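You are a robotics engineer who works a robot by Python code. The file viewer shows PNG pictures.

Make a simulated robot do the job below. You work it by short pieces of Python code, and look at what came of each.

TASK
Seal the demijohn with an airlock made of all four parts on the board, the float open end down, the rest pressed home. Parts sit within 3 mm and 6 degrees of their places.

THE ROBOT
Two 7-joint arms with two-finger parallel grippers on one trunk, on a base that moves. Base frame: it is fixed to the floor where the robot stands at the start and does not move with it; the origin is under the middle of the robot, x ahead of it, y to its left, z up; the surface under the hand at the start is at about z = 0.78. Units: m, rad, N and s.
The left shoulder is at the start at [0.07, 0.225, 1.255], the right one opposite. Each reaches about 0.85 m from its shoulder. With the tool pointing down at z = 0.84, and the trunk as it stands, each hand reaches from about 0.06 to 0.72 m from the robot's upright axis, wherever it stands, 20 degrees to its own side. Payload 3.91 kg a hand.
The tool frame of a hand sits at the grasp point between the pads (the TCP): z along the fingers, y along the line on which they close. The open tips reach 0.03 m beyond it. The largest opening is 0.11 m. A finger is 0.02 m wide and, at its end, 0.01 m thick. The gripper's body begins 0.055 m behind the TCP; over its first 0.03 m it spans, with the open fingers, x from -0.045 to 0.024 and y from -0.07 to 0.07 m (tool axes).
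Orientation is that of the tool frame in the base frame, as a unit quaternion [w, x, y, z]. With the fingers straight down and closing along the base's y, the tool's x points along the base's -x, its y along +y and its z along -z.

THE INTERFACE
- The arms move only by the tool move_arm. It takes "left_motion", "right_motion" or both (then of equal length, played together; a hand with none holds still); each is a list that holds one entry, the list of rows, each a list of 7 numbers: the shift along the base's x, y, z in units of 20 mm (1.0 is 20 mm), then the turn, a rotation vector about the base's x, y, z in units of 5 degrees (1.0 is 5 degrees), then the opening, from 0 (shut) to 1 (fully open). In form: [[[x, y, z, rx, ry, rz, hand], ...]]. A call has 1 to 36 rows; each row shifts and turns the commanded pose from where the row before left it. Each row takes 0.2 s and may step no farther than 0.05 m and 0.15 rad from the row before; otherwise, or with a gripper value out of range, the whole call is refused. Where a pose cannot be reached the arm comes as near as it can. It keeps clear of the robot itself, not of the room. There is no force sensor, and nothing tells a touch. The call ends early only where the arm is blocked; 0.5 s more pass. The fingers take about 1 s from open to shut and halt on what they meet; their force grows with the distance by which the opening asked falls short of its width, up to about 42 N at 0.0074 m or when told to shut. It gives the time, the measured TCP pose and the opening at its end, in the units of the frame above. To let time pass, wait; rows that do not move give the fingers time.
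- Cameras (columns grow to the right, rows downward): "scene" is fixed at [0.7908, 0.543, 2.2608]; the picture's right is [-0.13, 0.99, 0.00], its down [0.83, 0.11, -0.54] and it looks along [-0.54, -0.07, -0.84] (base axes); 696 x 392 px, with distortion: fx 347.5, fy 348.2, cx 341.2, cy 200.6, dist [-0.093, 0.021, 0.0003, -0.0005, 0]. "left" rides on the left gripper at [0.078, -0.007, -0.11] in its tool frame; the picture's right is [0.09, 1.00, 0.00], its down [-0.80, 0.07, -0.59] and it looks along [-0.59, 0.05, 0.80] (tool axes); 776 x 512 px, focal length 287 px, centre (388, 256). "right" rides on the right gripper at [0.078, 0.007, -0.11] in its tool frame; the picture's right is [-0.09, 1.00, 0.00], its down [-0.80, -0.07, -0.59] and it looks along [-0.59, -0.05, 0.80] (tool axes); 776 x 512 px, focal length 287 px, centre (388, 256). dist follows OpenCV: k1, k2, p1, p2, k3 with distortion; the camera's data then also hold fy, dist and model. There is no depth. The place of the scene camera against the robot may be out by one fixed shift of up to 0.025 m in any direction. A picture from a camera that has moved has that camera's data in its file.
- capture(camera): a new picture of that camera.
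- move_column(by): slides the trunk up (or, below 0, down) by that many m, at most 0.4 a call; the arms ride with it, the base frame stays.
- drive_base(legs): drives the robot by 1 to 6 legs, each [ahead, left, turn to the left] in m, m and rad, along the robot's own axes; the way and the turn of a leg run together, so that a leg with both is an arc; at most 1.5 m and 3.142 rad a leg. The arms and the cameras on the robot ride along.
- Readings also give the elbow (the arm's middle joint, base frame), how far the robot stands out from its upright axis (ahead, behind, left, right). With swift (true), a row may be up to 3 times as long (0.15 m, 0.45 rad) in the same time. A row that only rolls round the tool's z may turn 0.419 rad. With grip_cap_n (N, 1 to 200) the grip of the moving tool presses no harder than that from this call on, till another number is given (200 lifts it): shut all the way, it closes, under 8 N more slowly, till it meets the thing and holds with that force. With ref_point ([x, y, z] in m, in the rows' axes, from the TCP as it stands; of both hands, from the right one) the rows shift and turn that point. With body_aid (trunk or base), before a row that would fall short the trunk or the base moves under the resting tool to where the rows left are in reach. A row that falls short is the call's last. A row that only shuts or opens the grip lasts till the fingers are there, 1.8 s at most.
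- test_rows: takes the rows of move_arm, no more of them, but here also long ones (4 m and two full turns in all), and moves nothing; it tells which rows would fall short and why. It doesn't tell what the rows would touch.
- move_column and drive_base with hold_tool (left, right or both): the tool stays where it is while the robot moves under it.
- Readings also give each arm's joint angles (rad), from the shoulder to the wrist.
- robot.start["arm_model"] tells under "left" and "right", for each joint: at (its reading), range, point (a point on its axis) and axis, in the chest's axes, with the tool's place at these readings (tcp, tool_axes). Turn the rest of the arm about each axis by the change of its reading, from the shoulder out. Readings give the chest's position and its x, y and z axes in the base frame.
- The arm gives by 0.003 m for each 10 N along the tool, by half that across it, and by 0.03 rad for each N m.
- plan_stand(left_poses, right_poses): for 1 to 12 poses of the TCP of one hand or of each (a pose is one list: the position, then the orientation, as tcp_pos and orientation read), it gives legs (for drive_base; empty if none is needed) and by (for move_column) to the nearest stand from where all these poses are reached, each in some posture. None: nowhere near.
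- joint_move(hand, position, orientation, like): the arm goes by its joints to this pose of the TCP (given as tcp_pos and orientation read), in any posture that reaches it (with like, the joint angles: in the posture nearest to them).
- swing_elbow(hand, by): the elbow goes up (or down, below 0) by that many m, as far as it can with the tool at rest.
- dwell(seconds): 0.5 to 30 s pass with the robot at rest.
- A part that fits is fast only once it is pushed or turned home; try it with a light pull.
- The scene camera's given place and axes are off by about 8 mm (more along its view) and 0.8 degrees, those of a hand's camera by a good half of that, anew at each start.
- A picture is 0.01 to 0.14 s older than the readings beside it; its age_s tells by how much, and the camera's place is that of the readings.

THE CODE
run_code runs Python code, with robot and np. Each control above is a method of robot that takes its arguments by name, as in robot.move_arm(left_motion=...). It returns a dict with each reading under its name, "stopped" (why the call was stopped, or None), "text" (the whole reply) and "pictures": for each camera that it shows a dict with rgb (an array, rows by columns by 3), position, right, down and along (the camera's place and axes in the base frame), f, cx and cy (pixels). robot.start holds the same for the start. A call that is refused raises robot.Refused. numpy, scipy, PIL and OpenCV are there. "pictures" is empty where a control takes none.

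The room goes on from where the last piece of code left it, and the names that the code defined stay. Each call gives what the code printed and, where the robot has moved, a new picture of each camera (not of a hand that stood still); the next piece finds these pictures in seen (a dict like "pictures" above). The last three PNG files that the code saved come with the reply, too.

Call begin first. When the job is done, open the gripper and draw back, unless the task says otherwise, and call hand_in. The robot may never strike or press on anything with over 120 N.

Request:
begin()

```text
The code runs in /workdir/runs/start0.
t: 0.0
left_tcp_pos: [0.4755, 0.1912, 1.205]
left_orientation: [0.0, 0.0, 1.0, 0.001]
left_gripper_width: 0.1101
left_joint angles: [2.506, 0.56, -2.173, 1.71, -1.463, 0.742, 2.52]
left_elbow: [0.2325, 0.3688, 1.4581]
right_tcp_pos: [0.4014, -0.1919, 1.1674]
right_orientation: [0.0, 0.0, 1.0, 0.0]
right_gripper_width: 0.1097
right_joint angles: [-0.436, 2.464, 0.833, 2.107, -1.232, 0.74, 2.805]
right_elbow: [0.1848, -0.4011, 1.469]
trunk travel left (down, up): [-0.75, 0.19]
robot x, y, heading: [-0.0017, 0.0033, -0.003]
stands out: [0.527, 0.265, 0.449, 0.479]
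chest position: [0.0047, -0.0013, 1.2552]
chest axes: [[1.0, 0.0, -0.0036], [0.0, 1.0, 0.0001], [0.0036, -0.0001, 1.0]]
at 0 s; pictures: scene, right, left
```

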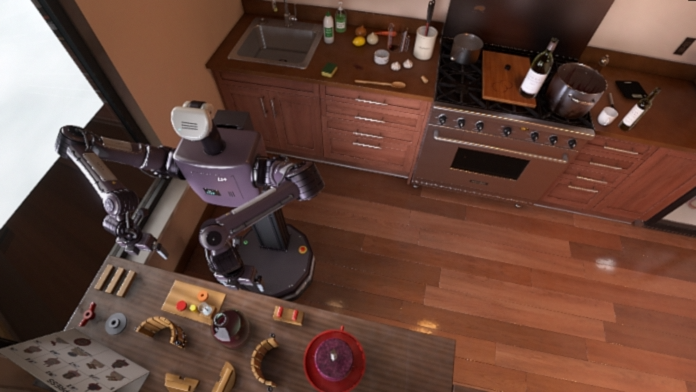

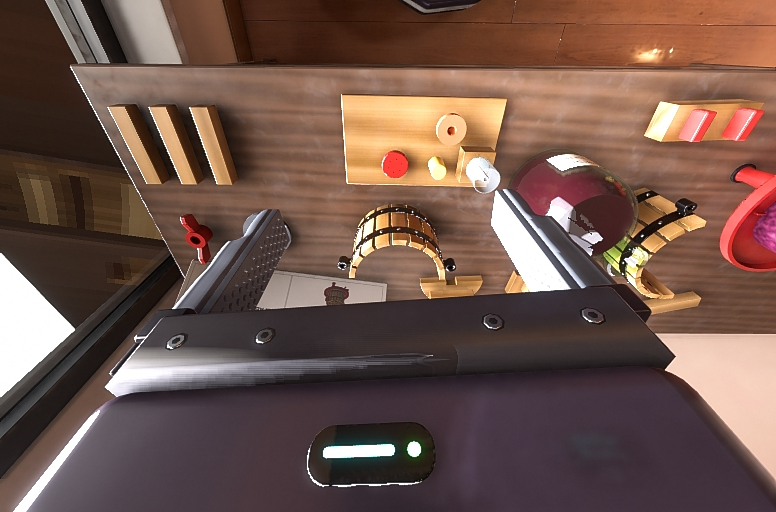

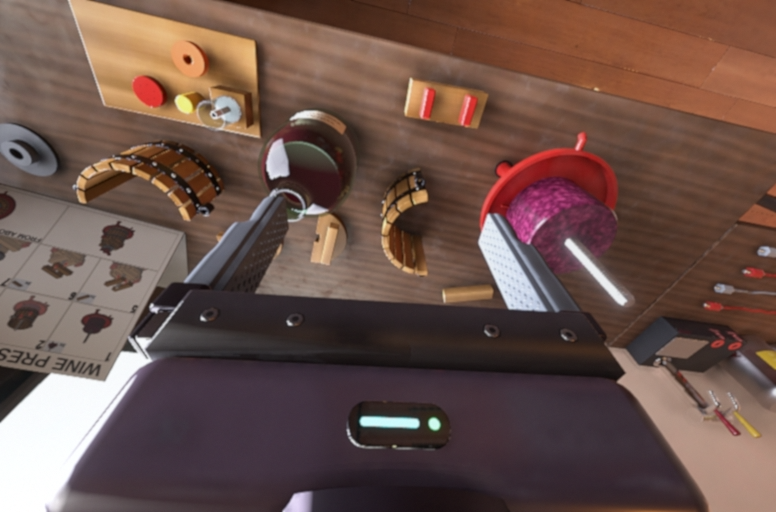

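```python
import numpy as np, cv2
from PIL import Image
print(robot.start.keys())
for k,v in robot.start.items():
    if k!='pictures': print(k, v)
for c,p in robot.start['pictures'].items():
    print(c,{k:v for k,v in p.items() if k!='rgb'})
def crop(p,box,s,name):
    im=Image.fromarray(p['rgb'] if isinstance(p,dict) else p).crop(box)
    im=im.resize((im.width*s,im.height*s),Image.LANCZOS); im.save(name)
P=robot.start['pictures']
crop(P['scene'],(140,250,300,370),6,'a.png')
crop(P['right'],(330,70,670,300),3,'b.png')
crop(P['left'],(60,0,400,250),3,'c.png')
```

```text
dict_keys(['stopped', 'text', 't', 'left_tcp_pos', 'left_orientation', 'left_gripper_width', 'left_joint angles', 'left_elbow', 'right_tcp_pos', 'right_orientation', 'right_gripper_width', 'right_joint angles', 'right_elbow', 'trunk travel left (down, up)', 'robot x, y, heading', 'stands out', 'chest position', 'chest axes', 'pictures', 'arm_model'])
stopped None
text t: 0.0
left_tcp_pos: [0.4755, 0.1912, 1.205]
left_orientation: [0.0, 0.0, 1.0, 0.001]
left_gripper_width: 0.1101
left_joint angles: [2.506, 0.56, -2.173, 1.71, -1.463, 0.742, 2.52]
left_elbow: [0.2325, 0.3688, 1.4581]
right_tcp_pos: [0.4014, -0.1919, 1.1674]
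right_orientation: [0.0, 0.0, 1.0, 0.0]
right_gripper_width: 0.1097
right_joint angles: [-0.436, 2.464, 0.833, 2.107, -1.232, 0.74, 2.805]
right_elbow: [0.1848, -0.4011, 1.469]
trunk travel left (down, up): [-0.75, 0.19]
robot x, y, heading: [-0.0017, 0.0033, -0.003]
stands out: [0.527, 0.265, 0.449, 0.479]
chest position: [0.0047, -0.0013, 1.2552]
chest axes: [[1.0, 0.0, -0.0036], [0.0, 1.0, 0.0001], [0.0036, -0.0001, 1.0]]
t 0.0
left_tcp_pos [0.4755, 0.1912, 1.205]
left_orientation [0.0, 0.0, 1.0, 0.001]
left_gripper_width 0.1101
left_joint angles [2.506, 0.56, -2.173, 1.71, -1.463, 0.742, 2.52]
left_elbow [0.2325, 0.3688, 1.4581]
right_tcp_pos [0.4014, -0.1919, 1.1674]
right_orientation [0.0, 0.0, 1.0, 0.0]
right_gripper_width 0.1097
right_joint angles [-0.436, 2.464, 0.833, 2.107, -1.232, 0.74, 2.805]
right_elbow [0.1848, -0.4011, 1.469]
trunk travel left (down, up) [-0.75, 0.19]
robot x, y, heading [-0.0017, 0.0033, -0.003]
stands out [0.527, 0.265, 0.449, 0.479]
chest position [0.0047, -0.0013, 1.2552]
chest axes [[1.0, 0.0, -0.0036], [0.0, 1.0, 0.0001], [0.0036, -0.0001, 1.0]]
arm_model {'left': {'at': [2.50647, 0.5606, -2.17224, 1.71095, -1.46206, 0.74211, 2.52043], 'range': [[-1.15192, 2.96706], [-0.40143, 2.56563], [-2.56563, 2.56563], [0.03491, 2.51327], [-1.46608, 1.46608], [-2.00713, 2.00713], [-3.00197, 3.00197]], 'point': [[0.0654, 0.1551, 0.0004], [0.0654, 0.2251, 0.0004], [0.1104, 0.273, 0.0619], [0.2297, 0.3707, 0.2059], [0.4237, 0.161, 0.1979], [0.4652, 0.1905, 0.1429], [0.4656, 0.1905, 0.0879]], 'axis': [[0.0, -1.0, 0.0001], [-0.8072, 0.0001, 0.5903], [-0.5, -0.5317, -0.6836], [0.4879, 0.4792, -0.7296], [-0.595, -0.429, -0.6797], [-0.5819, 0.8132, -0.0038], [-0.0064, 0.0001, 1.0]], 'slides': [False, False, False, False, False, False, False], 'tcp': [0.4665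, 0.1905, -0.0471], 'tool_axes': [[-1.0, 0.0001, -0.0064], [0.0001, 1.0, -0.0001], [0.0064, -0.0001, -1.0]]}, 'right': {'at': [-0.43633, 2.4644, 0.83287, 2.10731, -1.23203, 0.74037, 2.80527], 'range': [[-1.15192, 2.96706], [-0.40143, 2.56563], [-2.56563, 2.56563], [0.03491, 2.51327], [-1.46608, 1.46608], [-2.00713, 2.00713], [-3.00197, 3.00197]], 'point': [[0.0654, -0.1549, 0.0004], [0.0654, -0.2249, 0.0005], [0.0948, -0.2813, 0.0641], [0.1796, -0.4013, 0.2155], [0.343, -0.1737, 0.16], [0.3911, -0.1904, 0.105], [0.3915, -0.1904, 0.05]], 'axis': [[0.0, -1.0, 0.0001], [-0.9079, 0.0, 0.4193], [0.3267, -0.6266, 0.7076], [-0.495, 0.5243, 0.6929], [0.6923, -0.2438, 0.6791], [0.3307, 0.9437, 0.0017], [0.0065, -0.0005, -1.0]], 'slides': [False, False, False, False, False, False, False], 'tcp': [0.3924, -0.1905, -0.085], 'tool_axes': [[-1.0, 0.0008, -0.0065], [0.0008, 1.0, -0.0005], [0.0065, -0.0005, -1.0]]}}
scene {'position': array([0.7908, 0.543 , 2.2608]), 'right': array([-0.1284,  0.9917,  0.    ]), 'down': array([ 0.8328,  0.1079, -0.543 ]), 'along': array([-0.5385, -0.0697, -0.8397]), 'f': 347.5, 'cx': 341.2, 'cy': 200.6, 'fy': 348.2, 'dist': array([-0.093 ,  0.021 ,  0.0003, -0.0005,  0.    ]), 'model': 'radial', 'age_s': 0.041}
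right {'position': array([ 0.323 , -0.184 ,  1.2774]), 'right': array([ 0.0893,  0.996 , -0.0016]), 'down': array([ 0.8015, -0.0709,  0.5938]), 'along': array([ 0.5913, -0.0543, -0.8047]), 'f': 286.6, 'cx': 388.0, 'cy': 256.0, 'age_s': 0.03}
left {'position': array([0.3977, 0.1821, 1.3152]), 'right': array([-8.710e-02,  9.962e-01, -6.000e-04]), 'down': array([0.8014, 0.0704, 0.5939]), 'along': array([ 0.5917,  0.0512, -0.8045]), 'f': 286.6, 'cx': 388.0, 'cy': 256.0, 'age_s': 0.033}
at 0 s; pictures: a.png, b.png, c.png
```

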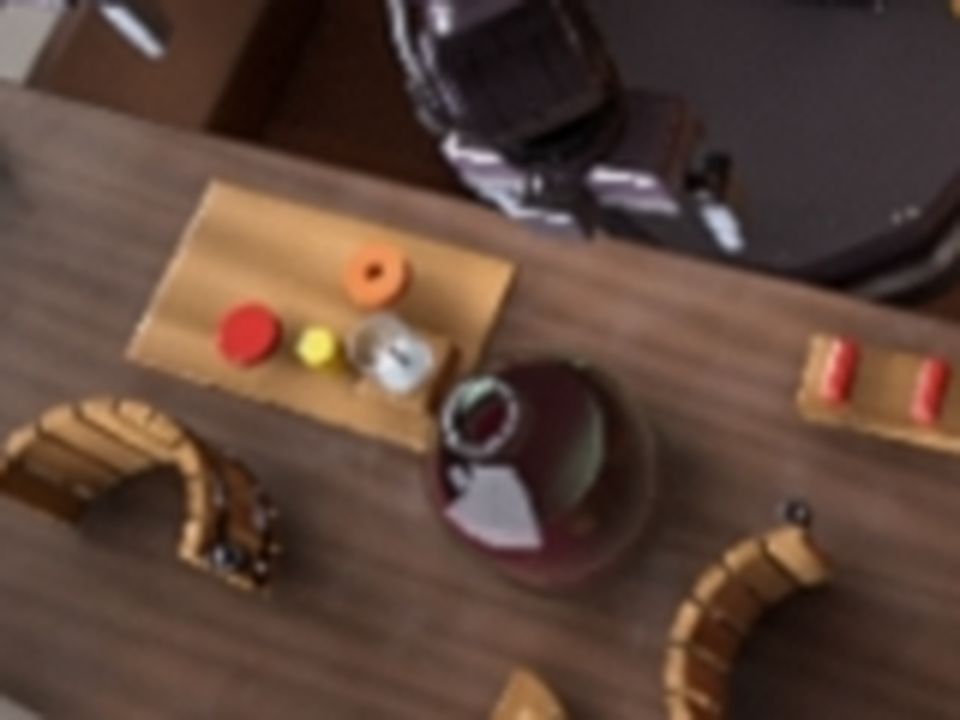

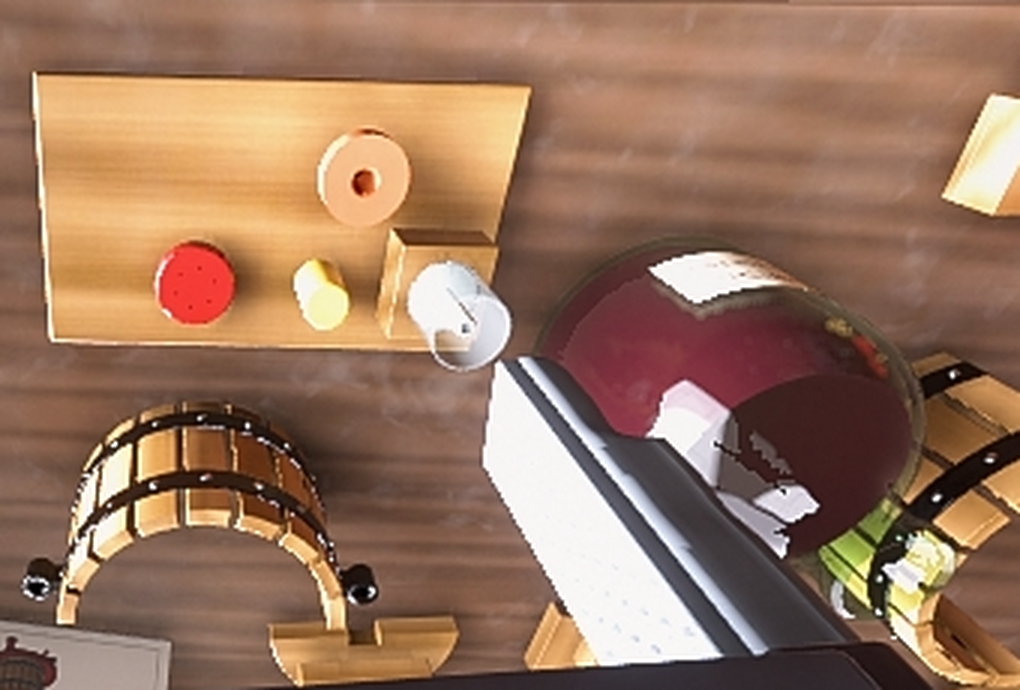

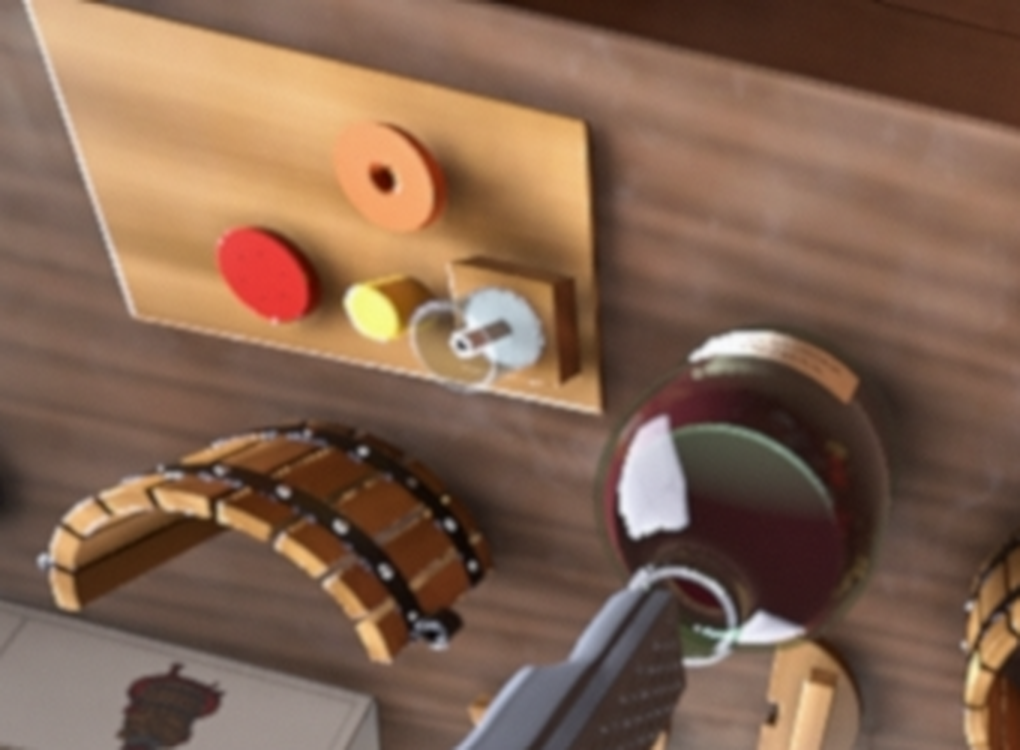

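```python
from scipy.spatial.transform import Rotation as Rot
def ray(p,u,v):
    if 'dist' in p and p.get('dist') is not None:
        K=np.array([[p['f'],0,p['cx']],[0,p.get('fy',p['f']),p['cy']],[0,0,1]])
        x,y=cv2.undistortPoints(np.array([[[u,v]]],float),K,np.array(p['dist']))[0,0]
    else:
        x=(u-p['cx'])/p['f']; y=(v-p['cy'])/p['f']
    d=x*np.array(p['right'])+y*np.array(p['down'])+np.array(p['along'])
    return np.array(p['position']),d/np.linalg.norm(d)
def atz(p,u,v,z):
    o,d=ray(p,u,v); return o+d*(z-o[2])/d[2]
def tri(obs):
    A=np.zeros((3,3));b=np.zeros(3);rs=[]
    for p,u,v in obs:
        o,d=ray(p,u,v);M=np.eye(3)-np.outer(d,d);A+=M;b+=M@o;rs.append((o,M))
    X=np.linalg.solve(A,b)
    return X.round(4),[round(float(np.linalg.norm(M@(X-o))),4) for o,M in rs]
def proj(p,X):
    X=np.atleast_2d(X)-p['position']
    z=X@p['along'];x=X@p['right']/z;y=X@p['down']/z
    if 'dist' in p:
        k1,k2,p1,p2,k3=p['dist'];r2=x*x+y*y;s=1+k1*r2+k2*r2*r2
        x,y=x*s+2*p1*x*y+p2*(r2+2*x*x),y*s+p1*(r2+2*y*y)+2*p2*x*y
    return np.c_[p['cx']+p['f']*x,p['cy']+p.get('fy',p['f'])*y]
R0,L0,S0=P['right'],P['left'],P['scene']
def rr(x,y): return (R0,330+x/3,70+y/3)
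def ll(x,y): return (L0,60+x/3,y/3)
def ss(x,y): return (S0,140+x/6,250+y/6)
print('bung',tri([rr(365,182),ll(383,177)]),tri([rr(365,182),ll(383,177),ss(374,272)]))
print('cap',tri([rr(194,284),ll(265,274)]))
print('float',tri([rr(326,307),ll(373,311)]))
print('tube',tri([rr(466,328),ll(461,343)]))
print('rim',tri([rr(470,330),ll(455,343)]))
print('board',tri([rr(530,87),ll(586,122)]),tri([rr(52,341),ll(133,316)]))
print('neck',tri([ll(682,615),ss(480,417)]),tri([ll(682,615),rr(925,570)]))
```

```text
bung (array([ 0.4369, -0.0996,  0.8215]), [0.0023, 0.0023]) (array([ 0.4314, -0.0976,  0.8326]), [0.0037, 0.0076, 0.0077])
cap (array([ 0.488 , -0.1885,  0.7979]), [0.0019, 0.0019])
float (array([ 0.4954, -0.1189,  0.8289]), [0.0012, 0.0012])
tube (array([ 0.4968, -0.0562,  0.8702]), [0.0017, 0.0017])
rim (array([ 0.4957, -0.056 ,  0.8758]), [0.0018, 0.0018])
board (array([ 0.4076, -0.0125,  0.7877]), [0.0027, 0.0027]) (array([ 0.5173, -0.2754,  0.7888]), [0.0015, 0.0015])
neck (array([0.5487, 0.0831, 1.0291]), [0.0011, 0.0011]) (array([0.5496, 0.0821, 1.0181]), [0.0043, 0.0043])
at 0 s; pictures: none, as the robot has not moved
```

```python
state={'last':robot.start}
def upd(r):
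    state['last']=r; return r
def q2R(q): return Rot.from_quat([q[1],q[2],q[3],q[0]])
def R2q(R):
    x,y,z,w=R.as_quat(); return [w,x,y,z]
def pose(h):
    r=state['last']; return np.array(r[h+'_tcp_pos']),q2R(r[h+'_orientation'])
DOWN=q2R([0,0,1,0])
def ori(yaw=0,tilt=0,roll=0):
    # yaw about base z; tilt: fingers swing forward
    return Rot.from_euler('z',yaw,degrees=True)*Rot.from_euler('y',-tilt,degrees=True)*Rot.from_euler('x',roll,degrees=True)*DOWN
grip={'left':1.0,'right':1.0}
def mkrows(p0,R0_,p1,R1,g,step=0.03,astep=0.11):
    dp=np.array(p1)-p0; rv=(R1*R0_.inv()).as_rotvec()
    n=int(max(1,np.ceil(np.linalg.norm(dp)/step),np.ceil(np.linalg.norm(rv)/astep)))
    return [list(dp/n/0.02)+list(np.degrees(rv/n)/5)+[g] for _ in range(n)]
def show(r,h):
    p,R=pose(h)
    print(h,'t',r['t'],'pos',p,'q',r[h+'_orientation'],'w',r[h+'_gripper_width'],'stop',r['stopped'])
def go(h,p=None,R=None,g=None,step=0.03,astep=0.11,quiet=False,**kw):
    p0,Rc=pose(h)
    if p is None:p=p0
    if R is None:R=Rc
    if g is not None: grip[h]=g
    rows=mkrows(p0,Rc,p,R,grip[h],step,astep)
    while rows:
        r=upd(robot.move_arm(**{h+'_motion':[[[float(x) for x in row] for row in rows[:36]]]},**kw)); rows=rows[36:]
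        if r['stopped']: break
    if not quiet or r['stopped']: show(r,h)
    return r
def rel(h,d=(0,0,0),rv=(0,0,0),n=1,g=None,**kw):
    if g is not None: grip[h]=g
    row=[float(x) for x in list(np.array(d)/n/0.02)+list(np.array(rv)/n/5)+[grip[h]]]
    r=upd(robot.move_arm(**{h+'_motion':[[row]*n]},**kw)); show(r,h); return r
def cap(c):
    r=robot.capture(camera=c); return r['pictures'][c]
V={}
r=go('right',[0.42,-0.14,0.97],ori())
print(r['text'])
V['r1']=cap('right')
crop(V['r1'],(230,90,600,330),3,'a.png')
```

```text
right t 2.5 pos [ 0.4192 -0.1392  0.9711] q [-0.001, 0.001, 1.0, 0.0] w 0.1097 stop None
t: 2.5
left_tcp_pos: [0.476, 0.1917, 1.205]
left_orientation: [-0.001, 0.0, 1.0, 0.001]
left_gripper_width: 0.1101
left_joint angles: [2.508, 0.56, -2.173, 1.709, -1.466, 0.745, 2.517]
left_elbow: [0.2341, 0.3688, 1.4584]
right_tcp_pos: [0.4192, -0.1392, 0.9711]
right_orientation: [-0.001, 0.001, 1.0, 0.0]
right_gripper_width: 0.1097
right_joint angles: [-1.103, 2.557, 0.951, 2.035, -1.093, 0.194, 2.948]
right_elbow: [0.307, -0.3749, 1.3599]
right joints allow a turn about the tool's z of: [0.0, -5.934]
trunk travel left (down, up): [-0.75, 0.19]
robot x, y, heading: [-0.0017, 0.0033, -0.003]
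stands out: [0.528, 0.265, 0.449, 0.453]
chest position: [0.0051, 0.0004, 1.2531]
chest axes: [[1.0, 0.0, -0.0042], [0.0, 1.0, -0.0001], [0.0042, 0.0001, 1.0]]
at 2 s; pictures: scene, right, a.png
```

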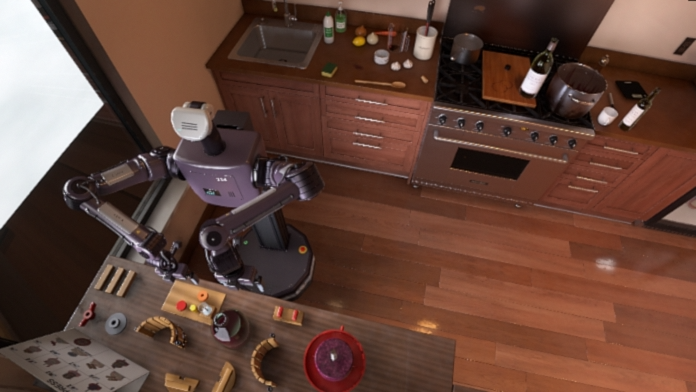

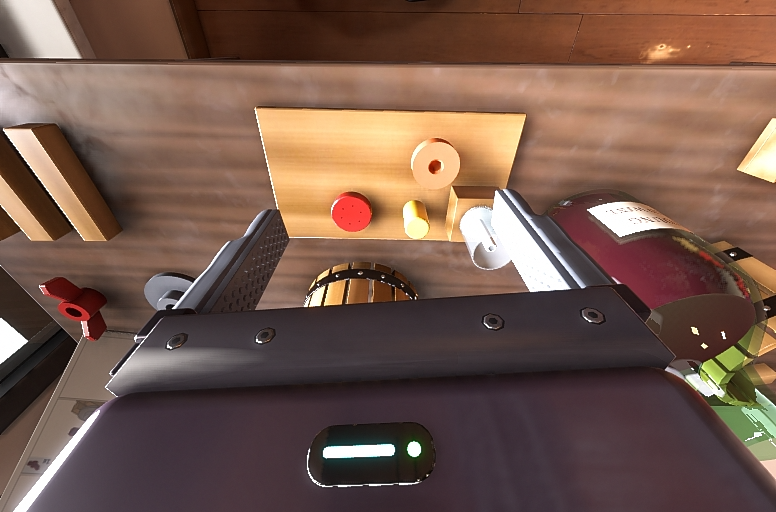

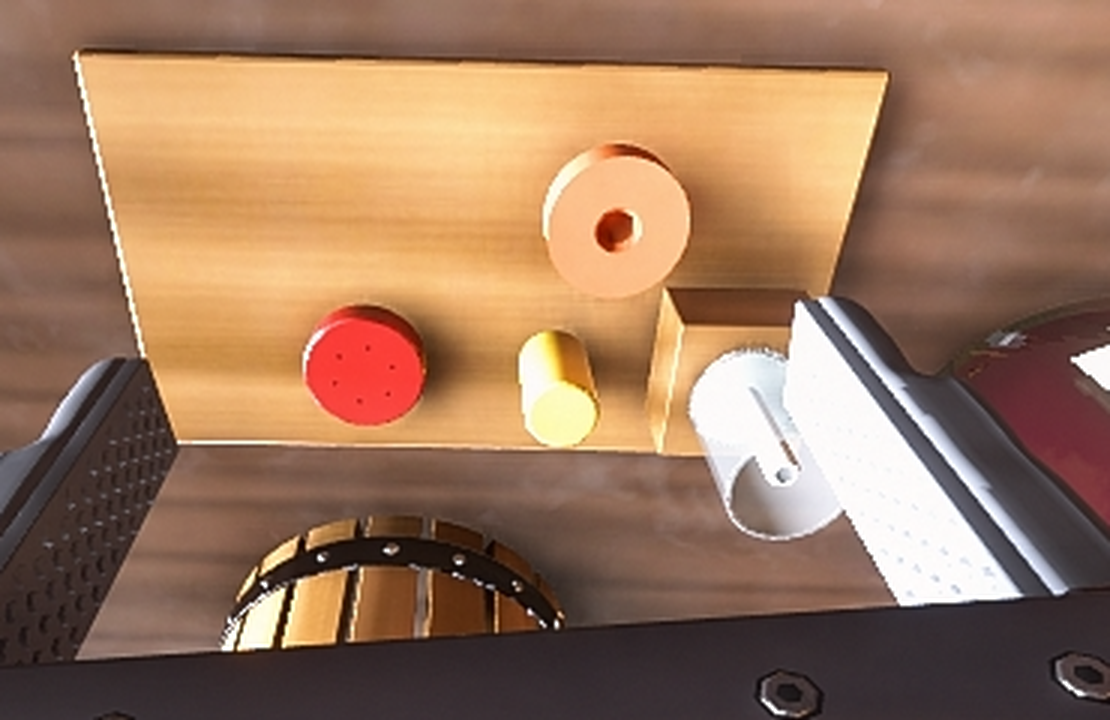

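```python
def test(h,poses):
    p0,Rc=pose(h); rows=[]
    for p,R in poses:
        rows+=mkrows(p0,Rc,p,R,grip[h],0.045,0.14); p0,Rc=np.array(p),R
    r=robot.test_rows(**{h+'_motion':[[[float(x) for x in row] for row in rows]]})
    print(len(rows),r['text'])
test('right',[([0.40,-0.12,0.90],ori(0,35))])
test('right',[([0.44,-0.10,0.82],ori(0,0))])
test('right',[([0.44,-0.10,1.12],ori(0,0)),([0.55,0.083,1.12],ori(0,0))])
test('right',[([0.44,-0.10,1.12],ori(0,0)),([0.55,0.083,1.2],ori(30,0))])
test('right',[([0.44,-0.10,0.82],ori(30,0))])
test('right',[([0.44,-0.10,0.82],ori(-30,0))])
test('right',[([0.44,-0.10,0.82],ori(90,0))])
```

```text
5 right hand would fall short: row 2, 3, 4, 5 (row 2: joint 1, 2, 7 at its end (1 is at the shoulder); short by 0.009 m and 0.07 rad; another posture of the arm reaches the last pose; with body_aid the robot looks for a place from which the rows are in reach)
4 right hand would fall short: row 1, 2, 3, 4 (row 1: joint 1, 2 at its end (1 is at the shoulder); short by 0.028 m and 0.0 rad; another posture of the arm reaches the last pose; with body_aid the robot looks for a place from which the rows are in reach)
9 right hand would fall short: row 4, 5, 6, 7, 8, 9 (row 4: joint 1, 2, 5 at its end (1 is at the shoulder); short by 0.039 m and 0.0 rad; the last pose is in reach with the trunk moved by -0.15 m; with body_aid the robot looks for a place from which the rows are in reach)
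10 right hand would fall short: row 4, 5, 6, 7, 8, 9, 10 (row 4: joint 1, 2, 5 at its end (1 is at the shoulder); short by 0.039 m and 0.0 rad; the last pose is in reach with the trunk moved by -0.05 m; with body_aid the robot looks for a place from which the rows are in reach)
4 right hand would fall short: row 1, 2, 3, 4 (row 1: joint 1, 2 at its end (1 is at the shoulder); short by 0.028 m and 0.087 rad; another posture of the arm reaches the last pose; with body_aid the robot looks for a place from which the rows are in reach)
4 right hand would fall short: row 1, 2, 3, 4 (row 1: joint 1, 2 at its end (1 is at the shoulder); short by 0.028 m and 0.087 rad; another posture of the arm reaches the last pose; with body_aid the robot looks for a place from which the rows are in reach)
12 right hand would fall short: row 2, 3, 4, 5, 6, 7, 8, 9, 10, 11, 12 (row 2: joint 1, 2 at its end (1 is at the shoulder); short by 0.015 m and 0.14 rad; another posture of the arm reaches the last pose; with body_aid the robot looks for a place from which the rows are in reach)
at 2 s; pictures: scene
```

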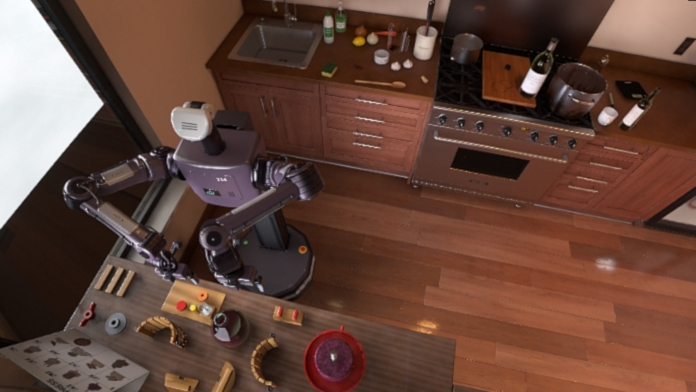

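```python
from scipy.optimize import least_squares
AM=robot.start['arm_model']
def fk(h,q,full=False):
    m=AM[h]; R=np.eye(3); t=np.zeros(3); pts=[]
    for i in range(7):
        a=np.array(m['axis'][i]);a=a/np.linalg.norm(a); p=np.array(m['point'][i])
        pts.append(R@p+t)
        Ri=Rot.from_rotvec(a*(q[i]-m['at'][i])).as_matrix()
        t=t+R@(p-Ri@p); R=R@Ri
    P_=R@np.array(m['tcp'])+t; Rt=R@np.array(m['tool_axes']).T
    return (P_,Rt,pts) if full else (P_,Rt)
r=state['last']
p,Rt=fk('right',r['right_joint angles']); print(p+r['chest position'],Rt.round(3))
def ik(h,p,R,q0,chest,w=0.02):
    rg=np.array(AM[h]['range']); mid=rg.mean(1); half=(rg[:,1]-rg[:,0])/2
    def f(q):
        P_,Rt=fk(h,q)
        return np.r_[(P_+chest-p)*10,Rot.from_matrix(Rt@R.as_matrix().T).as_rotvec()*3,w*((q-mid)/half)**3]
    s=least_squares(f,np.clip(q0,rg[:,0]+1e-3,rg[:,1]-1e-3),bounds=(rg[:,0],rg[:,1]),max_nfev=60)
    q=s.x; return q,np.linalg.norm(f(q)[:6]),np.minimum(q-rg[:,0],rg[:,1]-q).min()
def iks(h,p,R,chest,n=12):
    rg=np.array(AM[h]['range']); rs=np.random.RandomState(0); out=[]
    for i in range(n):
        q,e,m=ik(h,np.array(p),R,rs.uniform(rg[:,0],rg[:,1]),np.array(chest))
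        if e<0.01 and not any(np.abs(q-o[0]).max()<0.25 for o in out): out.append((q,m))
    return sorted(out,key=lambda o:-o[1])
import time
t0=time.time()
for chest in ([0.005,0,1.255],[0.005,0.2,1.255],[0.005,0.2,1.40]):
  print('chest',chest)
  for p in ([0.44,-0.10,0.82],[0.55,0.083,1.05],[0.55,0.083,1.18]):
    print(' ',p)
    for q,m in iks('right',p,ori(),chest,8)[:3]:
        print('    ',q.round(2),round(m,2),'elbow',(fk('right',q,True)[2][3]+chest).round(2))
print(time.time()-t0)
```

```text
[ 0.41616215 -0.13970128  0.97320052] [[-1.     0.001  0.006]
 [ 0.001  1.    -0.   ]
 [-0.006 -0.    -1.   ]]
chest [0.005, 0, 1.255]
  [0.44, -0.1, 0.82]
     [ 0.09  0.06 -0.47  1.71  0.43 -1.79  0.04] 0.22 elbow [ 0.11 -0.23  0.96]
  [0.55, 0.083, 1.05]
     [ 2.18 -0.35 -2.52  1.13 -0.58  0.96 -3.  ] 0.01 elbow [ 0.31 -0.11  1.4 ]
  [0.55, 0.083, 1.18]
     [ 2.43 -0.36 -2.57  1.08 -0.45  1.26 -2.91] 0.0 elbow [ 0.26 -0.11  1.45]
chest [0.005, 0.2, 1.255]
  [0.44, -0.1, 0.82]
     [ 0.    0.1   0.04  1.76  0.47 -1.79 -0.5 ] 0.22 elbow [ 0.09 -0.06  0.96]
  [0.55, 0.083, 1.05]
  [0.55, 0.083, 1.18]
chest [0.005, 0.2, 1.4]
  [0.44, -0.1, 0.82]
     [ 0.08  0.25  0.08  1.24 -0.84 -1.25  0.71] 0.63 elbow [ 0.12 -0.1   1.11]
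  [0.55, 0.083, 1.05]
     [ 0.46 -0.03 -0.34  1.46  0.38 -1.93 -0.04] 0.08 elbow [ 0.22 -0.01  1.14]
  [0.55, 0.083, 1.18]
8.243258714675903
at 2 s; pictures: none, as the robot has not moved
```

```python
seeds=[[0.1,0.25,0.08,1.3,-0.5,-1.4,0.5],[0.6,0.8,0.6,1.2,-0.9,-1.6,0.3],[0.6,0.8,-0.6,1.2,0.9,-1.6,0.3]]
for chest in ([0.005,0.15,1.43],[-0.05,0.15,1.43],[-0.05,0.0,1.43],[-0.08,0.2,1.43]):
 for tilt in (0,20):
  print('chest',chest,'tilt',tilt)
  for p in ([0.44,-0.10,0.83],[0.49,-0.19,0.82],[0.55,0.083,1.05],[0.55,0.083,1.18]):
    res=[ik('right',np.array(p),ori(0,tilt),np.array(s),np.array(chest),0.05) for s in seeds]
    res.sort(key=lambda o:(o[1]>0.01,-o[2])); q,e,m=res[0]
    print('   ',p,q.round(2),round(e,3),round(m,2))
```

```text
chest [0.005, 0.15, 1.43] tilt 0
    [0.44, -0.1, 0.83] [ 0.13  0.29 -0.16  1.18 -0.83 -1.15  0.91] 0.0 0.64
    [0.49, -0.19, 0.82] [ 0.33  0.31 -0.03  0.84 -0.69 -1.08  0.56] 0.001 0.72
    [0.55, 0.083, 1.05] [ 0.47 -0.1  -0.42  1.33  0.44 -1.83 -0.  ] 0.001 0.18
    [0.55, 0.083, 1.18] [ 0.56 -0.17 -0.27  1.49  0.   -2.01  0.32] 0.333 0.0
chest [0.005, 0.15, 1.43] tilt 20
    [0.44, -0.1, 0.83] [ 0.06  0.64 -0.64  1.43 -0.41 -0.75  1.12] 0.0 1.04
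    [0.49, -0.19, 0.82] [ 0.13  0.56 -0.37  1.14 -0.53 -0.63  0.86] 0.0 0.94
    [0.55, 0.083, 1.05] [ 0.29  0.03 -0.39  1.6  -0.36 -1.54  0.75] 0.001 0.43
    [0.55, 0.083, 1.18] [ 0.49  0.05 -0.55  1.77  0.37 -1.88  0.18] 0.001 0.13
chest [-0.05, 0.15, 1.43] tilt 0
    [0.44, -0.1, 0.83] [ 0.35  0.28 -0.26  0.92 -0.8  -1.08  0.89] 0.0 0.66
    [0.49, -0.19, 0.82] [ 0.55  0.21  0.05  0.53 -0.32 -1.08  0.13] 0.001 0.49
    [0.55, 0.083, 1.05] [ 0.63 -0.17 -0.26  1.07  0.12 -1.72  0.19] 0.001 0.23
    [0.55, 0.083, 1.18] [ 0.76 -0.2  -0.22  1.23  0.02 -2.01  0.27] 0.041 0.0
chest [-0.05, 0.15, 1.43] tilt 20
    [0.44, -0.1, 0.83] [ 0.24  0.56 -0.68  1.24 -0.48 -0.72  1.13] 0.0 0.97
    [0.49, -0.19, 0.82] [ 0.35  0.48 -0.44  0.88 -0.53 -0.59  0.81] 0.0 0.84
    [0.55, 0.083, 1.05] [ 0.54  0.03 -0.37  1.3  -0.78 -1.43  1.13] 0.001 0.44
    [0.55, 0.083, 1.18] [ 0.61 -0.03 -0.49  1.53  0.44 -1.8   0.06] 0.001 0.21
chest [-0.05, 0.0, 1.43] tilt 0
    [0.44, -0.1, 0.83] [ 0.49  0.11 -0.61  0.82 -0.79 -1.05  1.23] 0.0 0.52
    [0.49, -0.19, 0.82] [ 0.58  0.11 -0.35  0.57 -0.56 -1.02  0.74] 0.001 0.51
    [0.55, 0.083, 1.05] [ 0.98 -0.39 -0.3   0.45 -0.47 -1.47  0.95] 0.003 0.02
    [0.55, 0.083, 1.18] [ 0.91 -0.4  -0.44  0.91  0.36 -1.88  0.23] 0.126 0.0
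chest [-0.05, 0.0, 1.43] tilt 20
    [0.44, -0.1, 0.83] [ 0.38  0.34 -0.96  1.18 -0.36 -0.88  1.26] 0.0 0.74
    [0.49, -0.19, 0.82] [ 0.46  0.39 -0.85  0.98 -0.45 -0.7   1.17] 0.0 0.79
    [0.55, 0.083, 1.05] [ 0.84 -0.17 -0.74  0.88 -0.78 -1.28  1.49] 0.001 0.23
    [0.55, 0.083, 1.18] [ 0.75 -0.28 -0.61  1.21  0.12 -1.7   0.54] 0.001 0.12
chest [-0.08, 0.2, 1.43] tilt 0
    [0.44, -0.1, 0.83] [ 0.47  0.29 -0.19  0.71 -0.72 -1.04  0.69] 0.0 0.68
    [0.49, -0.19, 0.82] [ 0.79  0.23  0.22  0.14 -0.   -0.94 -0.31] 0.146 0.11
    [0.55, 0.083, 1.05] [ 0.85 -0.08 -0.02  0.74 -0.92 -1.61  0.99] 0.001 0.32
    [0.55, 0.083, 1.18] [ 0.85 -0.1  -0.26  1.12  0.33 -1.99 -0.06] 0.001 0.02
chest [-0.08, 0.2, 1.43] tilt 20
    [0.44, -0.1, 0.83] [ 0.31  0.56 -0.61  1.08 -0.54 -0.63  1.05] 0.0 0.92
    [0.49, -0.19, 0.82] [ 0.47  0.34 -0.05  0.58 -0.44 -0.65  0.28] 0.0 0.55
    [0.55, 0.083, 1.05] [ 0.6   0.09 -0.3   1.2  -0.83 -1.36  1.09] 0.001 0.49
    [0.55, 0.083, 1.18] [ 0.64 -0.02 -0.36  1.46  0.44 -1.76 -0.09] 0.001 0.25
at 2 s; pictures: none, as the robot has not moved
```

```python
r=upd(robot.move_column(by=0.17)); show(r,'right')
r=upd(robot.drive_base(legs=[[-0.04,0.18,0]])); print(r['text'])
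r=go('right',[0.40,-0.16,1.18],ori())
print(r['text'])
chest=np.array(r['chest position'])
print(ik('right',np.array([0.44,-0.18,1.15]),ori(0,35),np.array(seeds[0]),chest,0.05))
```

```text
right t 5.1 pos [ 0.4194 -0.1402  1.1399] q [-0.001, 0.0, 1.0, 0.0] w 0.1097 stop None
t: 7.3
left_tcp_pos: [0.4351, 0.3696, 1.3741]
left_orientation: [-0.001, 0.002, 1.0, -0.001]
left_gripper_width: 0.1101
left_joint angles: [2.513, 0.56, -2.171, 1.71, -1.468, 0.749, 2.517]
left_elbow: [0.194, 0.5487, 1.6267]
right_tcp_pos: [0.3768, 0.0381, 1.1413]
right_orientation: [0.0, 0.002, 1.0, -0.001]
right_gripper_width: 0.1097
right_joint angles: [-1.096, 2.553, 0.951, 2.039, -1.096, 0.199, 2.948]
right_elbow: [0.2641, -0.1983, 1.5294]
trunk travel left (down, up): [-0.917, 0.023]
robot x, y, heading: [-0.0396, 0.182, -0.006]
stands out: [0.527, 0.265, 0.452, 0.452]
chest position: [-0.0362, 0.1821, 1.4218]
chest axes: [[1.0, -0.005, -0.0036], [0.005, 1.0, -0.0014], [0.0036, 0.0014, 1.0]]
right t 9.7 pos [ 0.3989 -0.1613  1.1805] q [0.0, 0.002, 1.0, 0.0] w 0.1097 stop None
t: 9.7
left_tcp_pos: [0.4357, 0.3672, 1.3734]
left_orientation: [-0.001, 0.002, 1.0, 0.001]
left_gripper_width: 0.1101
left_joint angles: [2.513, 0.557, -2.171, 1.707, -1.47, 0.75, 2.515]
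left_elbow: [0.1947, 0.5463, 1.6268]
right_tcp_pos: [0.3989, -0.1613, 1.1805]
right_orientation: [0.0, 0.002, 1.0, 0.0]
right_gripper_width: 0.1097
right_joint angles: [-0.752, 2.128, 0.606, 1.93, -1.216, 0.29, 2.339]
right_elbow: [0.1547, -0.2944, 1.5343]
right joints allow a turn about the tool's z of: [0.698, -5.585]
trunk travel left (down, up): [-0.917, 0.023]
robot x, y, heading: [-0.0395, 0.1819, -0.006]
stands out: [0.527, 0.265, 0.447, 0.556]
chest position: [-0.0359, 0.1784, 1.4215]
chest axes: [[1.0, -0.0054, -0.0038], [0.0054, 1.0, 0.0009], [0.0038, -0.0009, 1.0]]
(array([ 0.54702421,  1.53537158, -0.7283892 ,  2.12243992, -0.87742233,
       -0.41313715,  1.98371314]), np.float64(0.0005773439093109134), np.float64(0.3908300754990761))
at 10 s; pictures: scene, right, left
```

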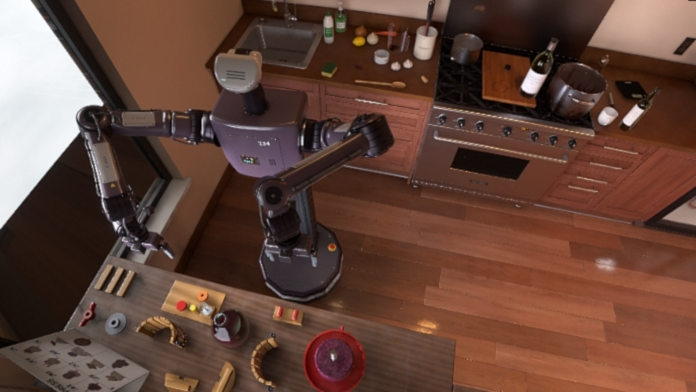

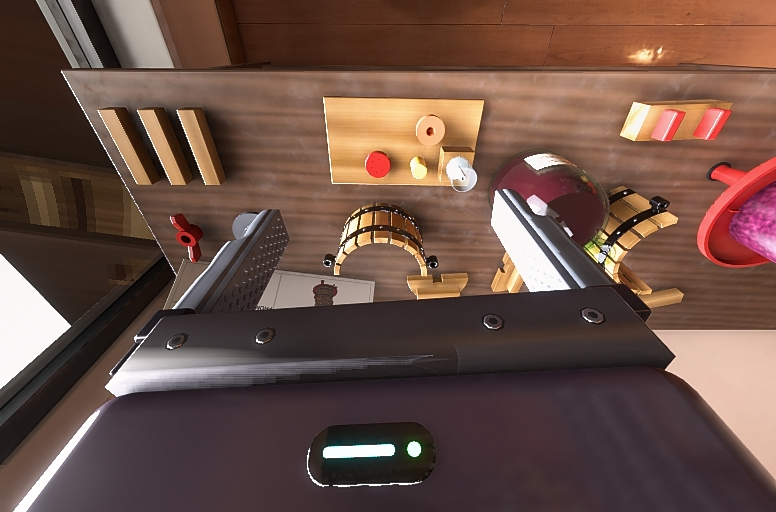

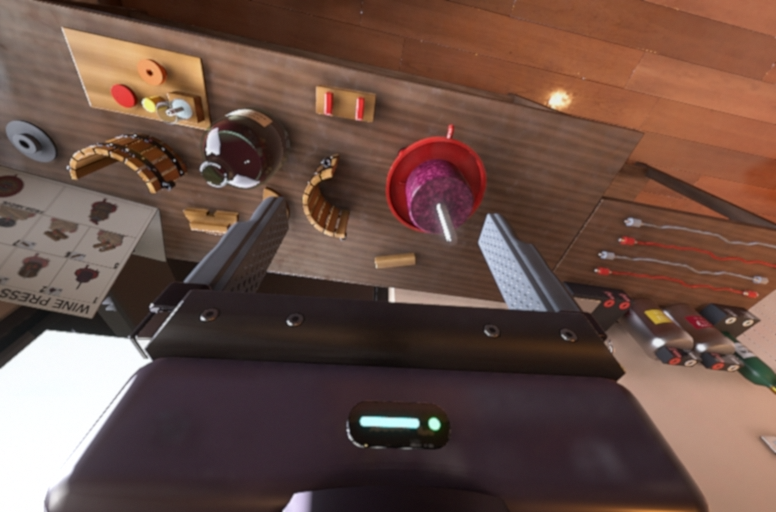

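```python
V['r2']=seen['right']; V['l2']=seen['left']
try:
    r=upd(robot.joint_move(hand='right',position=[0.44,-0.18,1.13],orientation=[float(x) for x in R2q(ori(0,30))],like=[0.2,0.6,-0.3,1.8,-0.6,-1.2,0.9]))
    print(r['text'])
except robot.Refused as e: print('refused',e)
```

```text
t: 12.2
left_tcp_pos: [0.4354, 0.3671, 1.3737]
left_orientation: [-0.001, 0.002, 1.0, 0.001]
left_gripper_width: 0.1101
left_joint angles: [2.515, 0.555, -2.175, 1.705, -1.468, 0.75, 2.515]
left_elbow: [0.1947, 0.5463, 1.6268]
right_tcp_pos: [0.4398, -0.1788, 1.1304]
right_orientation: [0.258, -0.001, 0.966, 0.001]
right_gripper_width: 0.1097
right_joint angles: [0.126, 1.23, -0.134, 2.037, -1.204, -0.52, 1.887]
right_elbow: [0.0591, -0.3295, 1.3222]
trunk travel left (down, up): [-0.917, 0.023]
robot x, y, heading: [-0.0395, 0.1819, -0.006]
stands out: [0.527, 0.265, 0.447, 0.585]
chest position: [-0.037, 0.178, 1.421]
chest axes: [[1.0, -0.0053, -0.0033], [0.0053, 1.0, 0.001], [0.0033, -0.001, 1.0]]
at 12 s; pictures: scene, right
```

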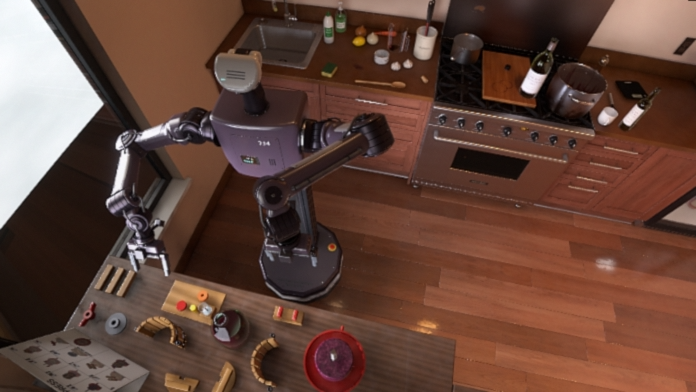

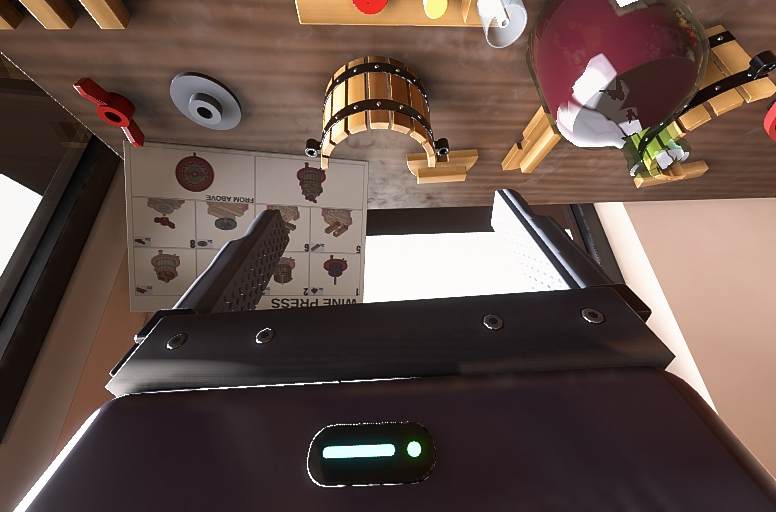

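```python
r=go('right',[0.39,-0.13,0.95],ori(0,30)); V['r3']=cap('right')
r=go('right',[0.385,-0.12,0.855],ori(0,40)); V['r4']=cap('right'); print(r['text'])
def cropf(p,box,s,name):
    im=Image.fromarray(p['rgb']).crop(box)
    im=im.resize((im.width*s,im.height*s),Image.BICUBIC).rotate(180); im.save(name)
cropf(V['r4'],(270,100,550,300),4,'a.png')
cropf(V['r3'],(270,80,550,280),4,'b.png')
```

```text
right t 14.0 pos [ 0.388  -0.1316  0.9491] q [0.258, 0.0, 0.966, 0.001] w 0.1097 stop None
right t 15.9 pos [ 0.3876 -0.1194  0.8568] q [0.343, 0.0, 0.939, -0.001] w 0.1097 stop None
t: 15.9
left_tcp_pos: [0.4357, 0.3677, 1.3733]
left_orientation: [-0.001, 0.002, 1.0, 0.0]
left_gripper_width: 0.1101
left_joint angles: [2.513, 0.553, -2.176, 1.703, -1.466, 0.752, 2.513]
left_elbow: [0.1958, 0.5453, 1.6276]
right_tcp_pos: [0.3876, -0.1194, 0.8568]
right_orientation: [0.343, 0.0, 0.939, -0.001]
right_gripper_width: 0.1097
right_joint angles: [-0.18, 0.833, -0.656, 1.62, 0.112, -0.489, 0.948]
right_elbow: [0.0077, -0.2591, 1.2103]
right joints allow a turn about the tool's z of: [3.142, -4.887]
trunk travel left (down, up): [-0.917, 0.023]
robot x, y, heading: [-0.0395, 0.1819, -0.006]
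stands out: [0.528, 0.265, 0.447, 0.519]
chest position: [-0.0373, 0.1783, 1.4219]
chest axes: [[1.0, -0.0054, -0.0031], [0.0054, 1.0, 0.0006], [0.0031, -0.0006, 1.0]]
at 16 s; pictures: scene, right, a.png, b.png
```

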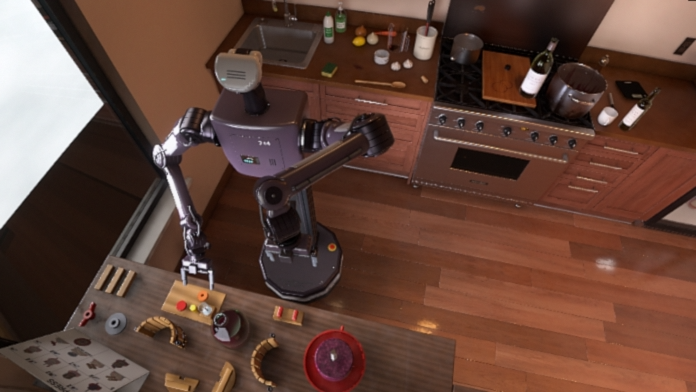

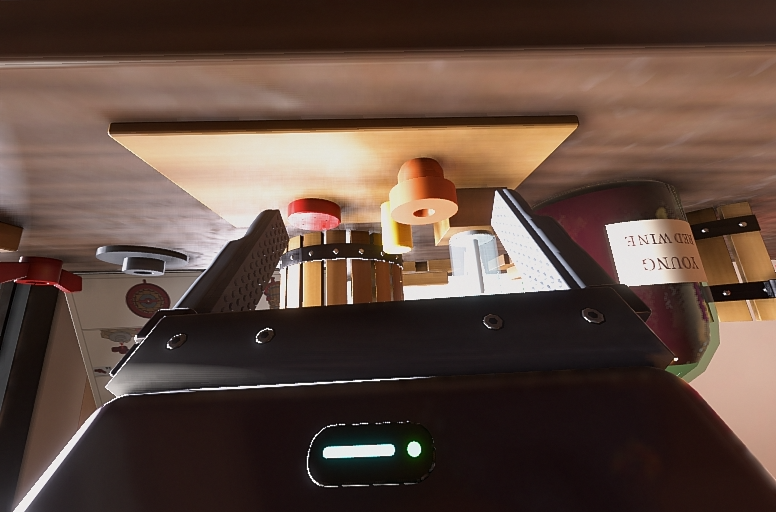

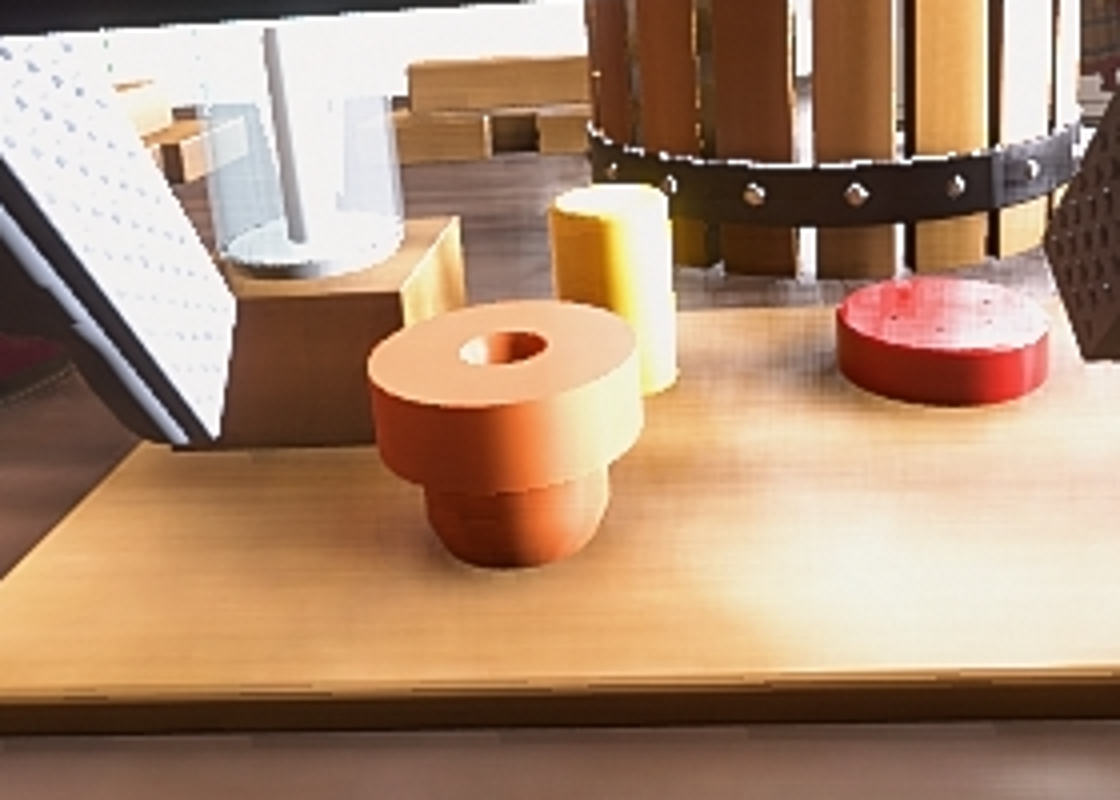

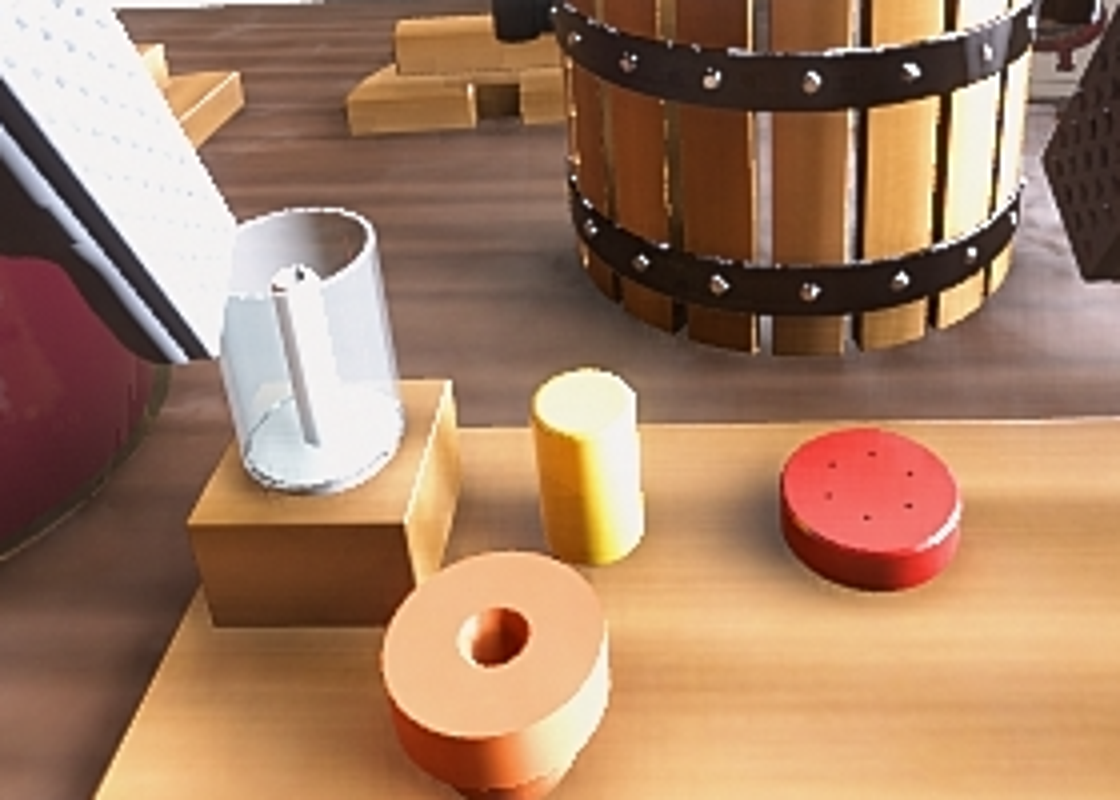

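```python
CAL=[]
def snap(h='right'):
    r=robot.capture(camera=h); p=r['pictures'][h]
    if h+'_tcp_pos' in r: upd(r)
    p['tcp']=pose(h)[0]; p['R']=pose(h)[1]
    return p
views=[([0.42,-0.13,0.95],ori(0,15)),([0.44,-0.15,0.95],ori(20,10)),([0.46,-0.17,0.95],ori(40,10)),([0.48,-0.19,0.96],ori(65,5)),
([0.44,-0.17,0.97],ori(25,5,15)),([0.45,-0.14,0.96],ori(0,0,0)),([0.45,-0.13,0.96],ori(-20,5,0)),([0.46,-0.13,0.97],ori(-40,5,0)),([0.44,-0.14,0.97],ori(-15,10,-12)),([0.45,-0.13,0.93],ori(0,20,0))]
test('right',views[:4])
```

```text
14 every row is in reach
at 16 s; pictures: scene
```

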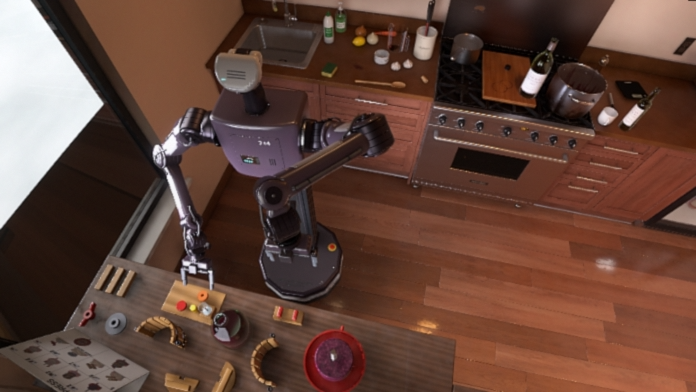

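```python
go('right',[0.385,-0.12,0.93],ori(0,30))
for p,R in views:
    r=go('right',p,R)
    if r['stopped']: break
    CAL.append(snap())
W=np.vstack([np.hstack([cv2.resize(CAL[i]['rgb'],(582,384)) for i in range(j,j+3)]) for j in (0,3,6)])
Image.fromarray(W).save('a.png')
for p in CAL:
    Rm=p['R'].as_matrix(); print((Rm.T@(p['position']-p['tcp'])).round(4),(Rm.T@p['along']).round(4),(Rm.T@p['right']).round(4))
```

```text
right t 17.1 pos [ 0.3844 -0.1208  0.929 ] q [0.26, 0.0, 0.966, 0.0] w 0.1097 stop None
right t 18.2 pos [ 0.4211 -0.1309  0.9486] q [0.131, -0.001, 0.991, 0.0] w 0.1097 stop None
right t 19.5 pos [ 0.4397 -0.1482  0.9502] q [0.082, -0.173, 0.981, 0.014] w 0.1097 stop None
right t 21.5 pos [ 0.4601 -0.1708  0.9515] q [0.084, -0.337, 0.937, 0.029] w 0.1097 stop None
right t 22.9 pos [ 0.4811 -0.1899  0.9598] q [0.036, -0.54, 0.84, 0.026] w 0.1097 stop None
right t 24.8 pos [ 0.4365 -0.1701  0.9687] q [0.013, -0.216, 0.967, 0.137] w 0.1097 stop None
right t 26.2 pos [ 0.4515 -0.14    0.9606] q [-0.001, -0.001, 1.0, -0.002] w 0.1097 stop None
right t 27.4 pos [ 0.4511 -0.1302  0.96  ] q [0.045, 0.172, 0.984, -0.007] w 0.1097 stop None
right t 28.6 pos [ 0.4594 -0.1292  0.9692] q [0.041, 0.342, 0.939, -0.014] w 0.1097 stop None
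right t 30.0 pos [ 0.439  -0.1402  0.9716] q [0.07, 0.139, 0.981, -0.117] w 0.1097 stop None
right t 31.2 pos [ 0.4495 -0.1298  0.929 ] q [0.175, -0.001, 0.985, 0.001] w 0.1097 stop None
[ 0.0787  0.0074 -0.1099] [-0.5925 -0.0523  0.8039] [-0.0894  0.9959 -0.0012]
[ 0.0782  0.0048 -0.1111] [-0.5926 -0.0536  0.8037] [-0.0874  0.9962  0.0019]
[ 0.0784  0.0062 -0.1099] [-0.5926 -0.0513  0.8039] [-8.700e-02  9.962e-01 -6.000e-04]
[ 0.0799  0.0076 -0.1096] [-0.594  -0.0511  0.8029] [-8.700e-02  9.962e-01 -9.000e-04]
[ 0.079   0.006  -0.1114] [-0.5902 -0.0528  0.8055] [-8.790e-02  9.962e-01  9.000e-04]
[ 0.0788  0.0073 -0.1111] [-0.5941 -0.0533  0.8026] [-0.0875  0.9962  0.0013]
[ 0.0793  0.0072 -0.1109] [-0.5929 -0.0527  0.8035] [-8.840e-02  9.961e-01 -1.000e-04]
[ 0.0786  0.0056 -0.1113] [-0.5916 -0.0537  0.8044] [-0.0901  0.996   0.    ]
[ 0.0789  0.0069 -0.1096] [-0.5925 -0.0511  0.804 ] [-0.0873  0.9961 -0.0011]
[ 0.0759  0.0062 -0.1101] [-0.5931 -0.0519  0.8034] [-8.800e-02  9.962e-01 -6.000e-04]
at 31 s; pictures: scene, right, a.png
```

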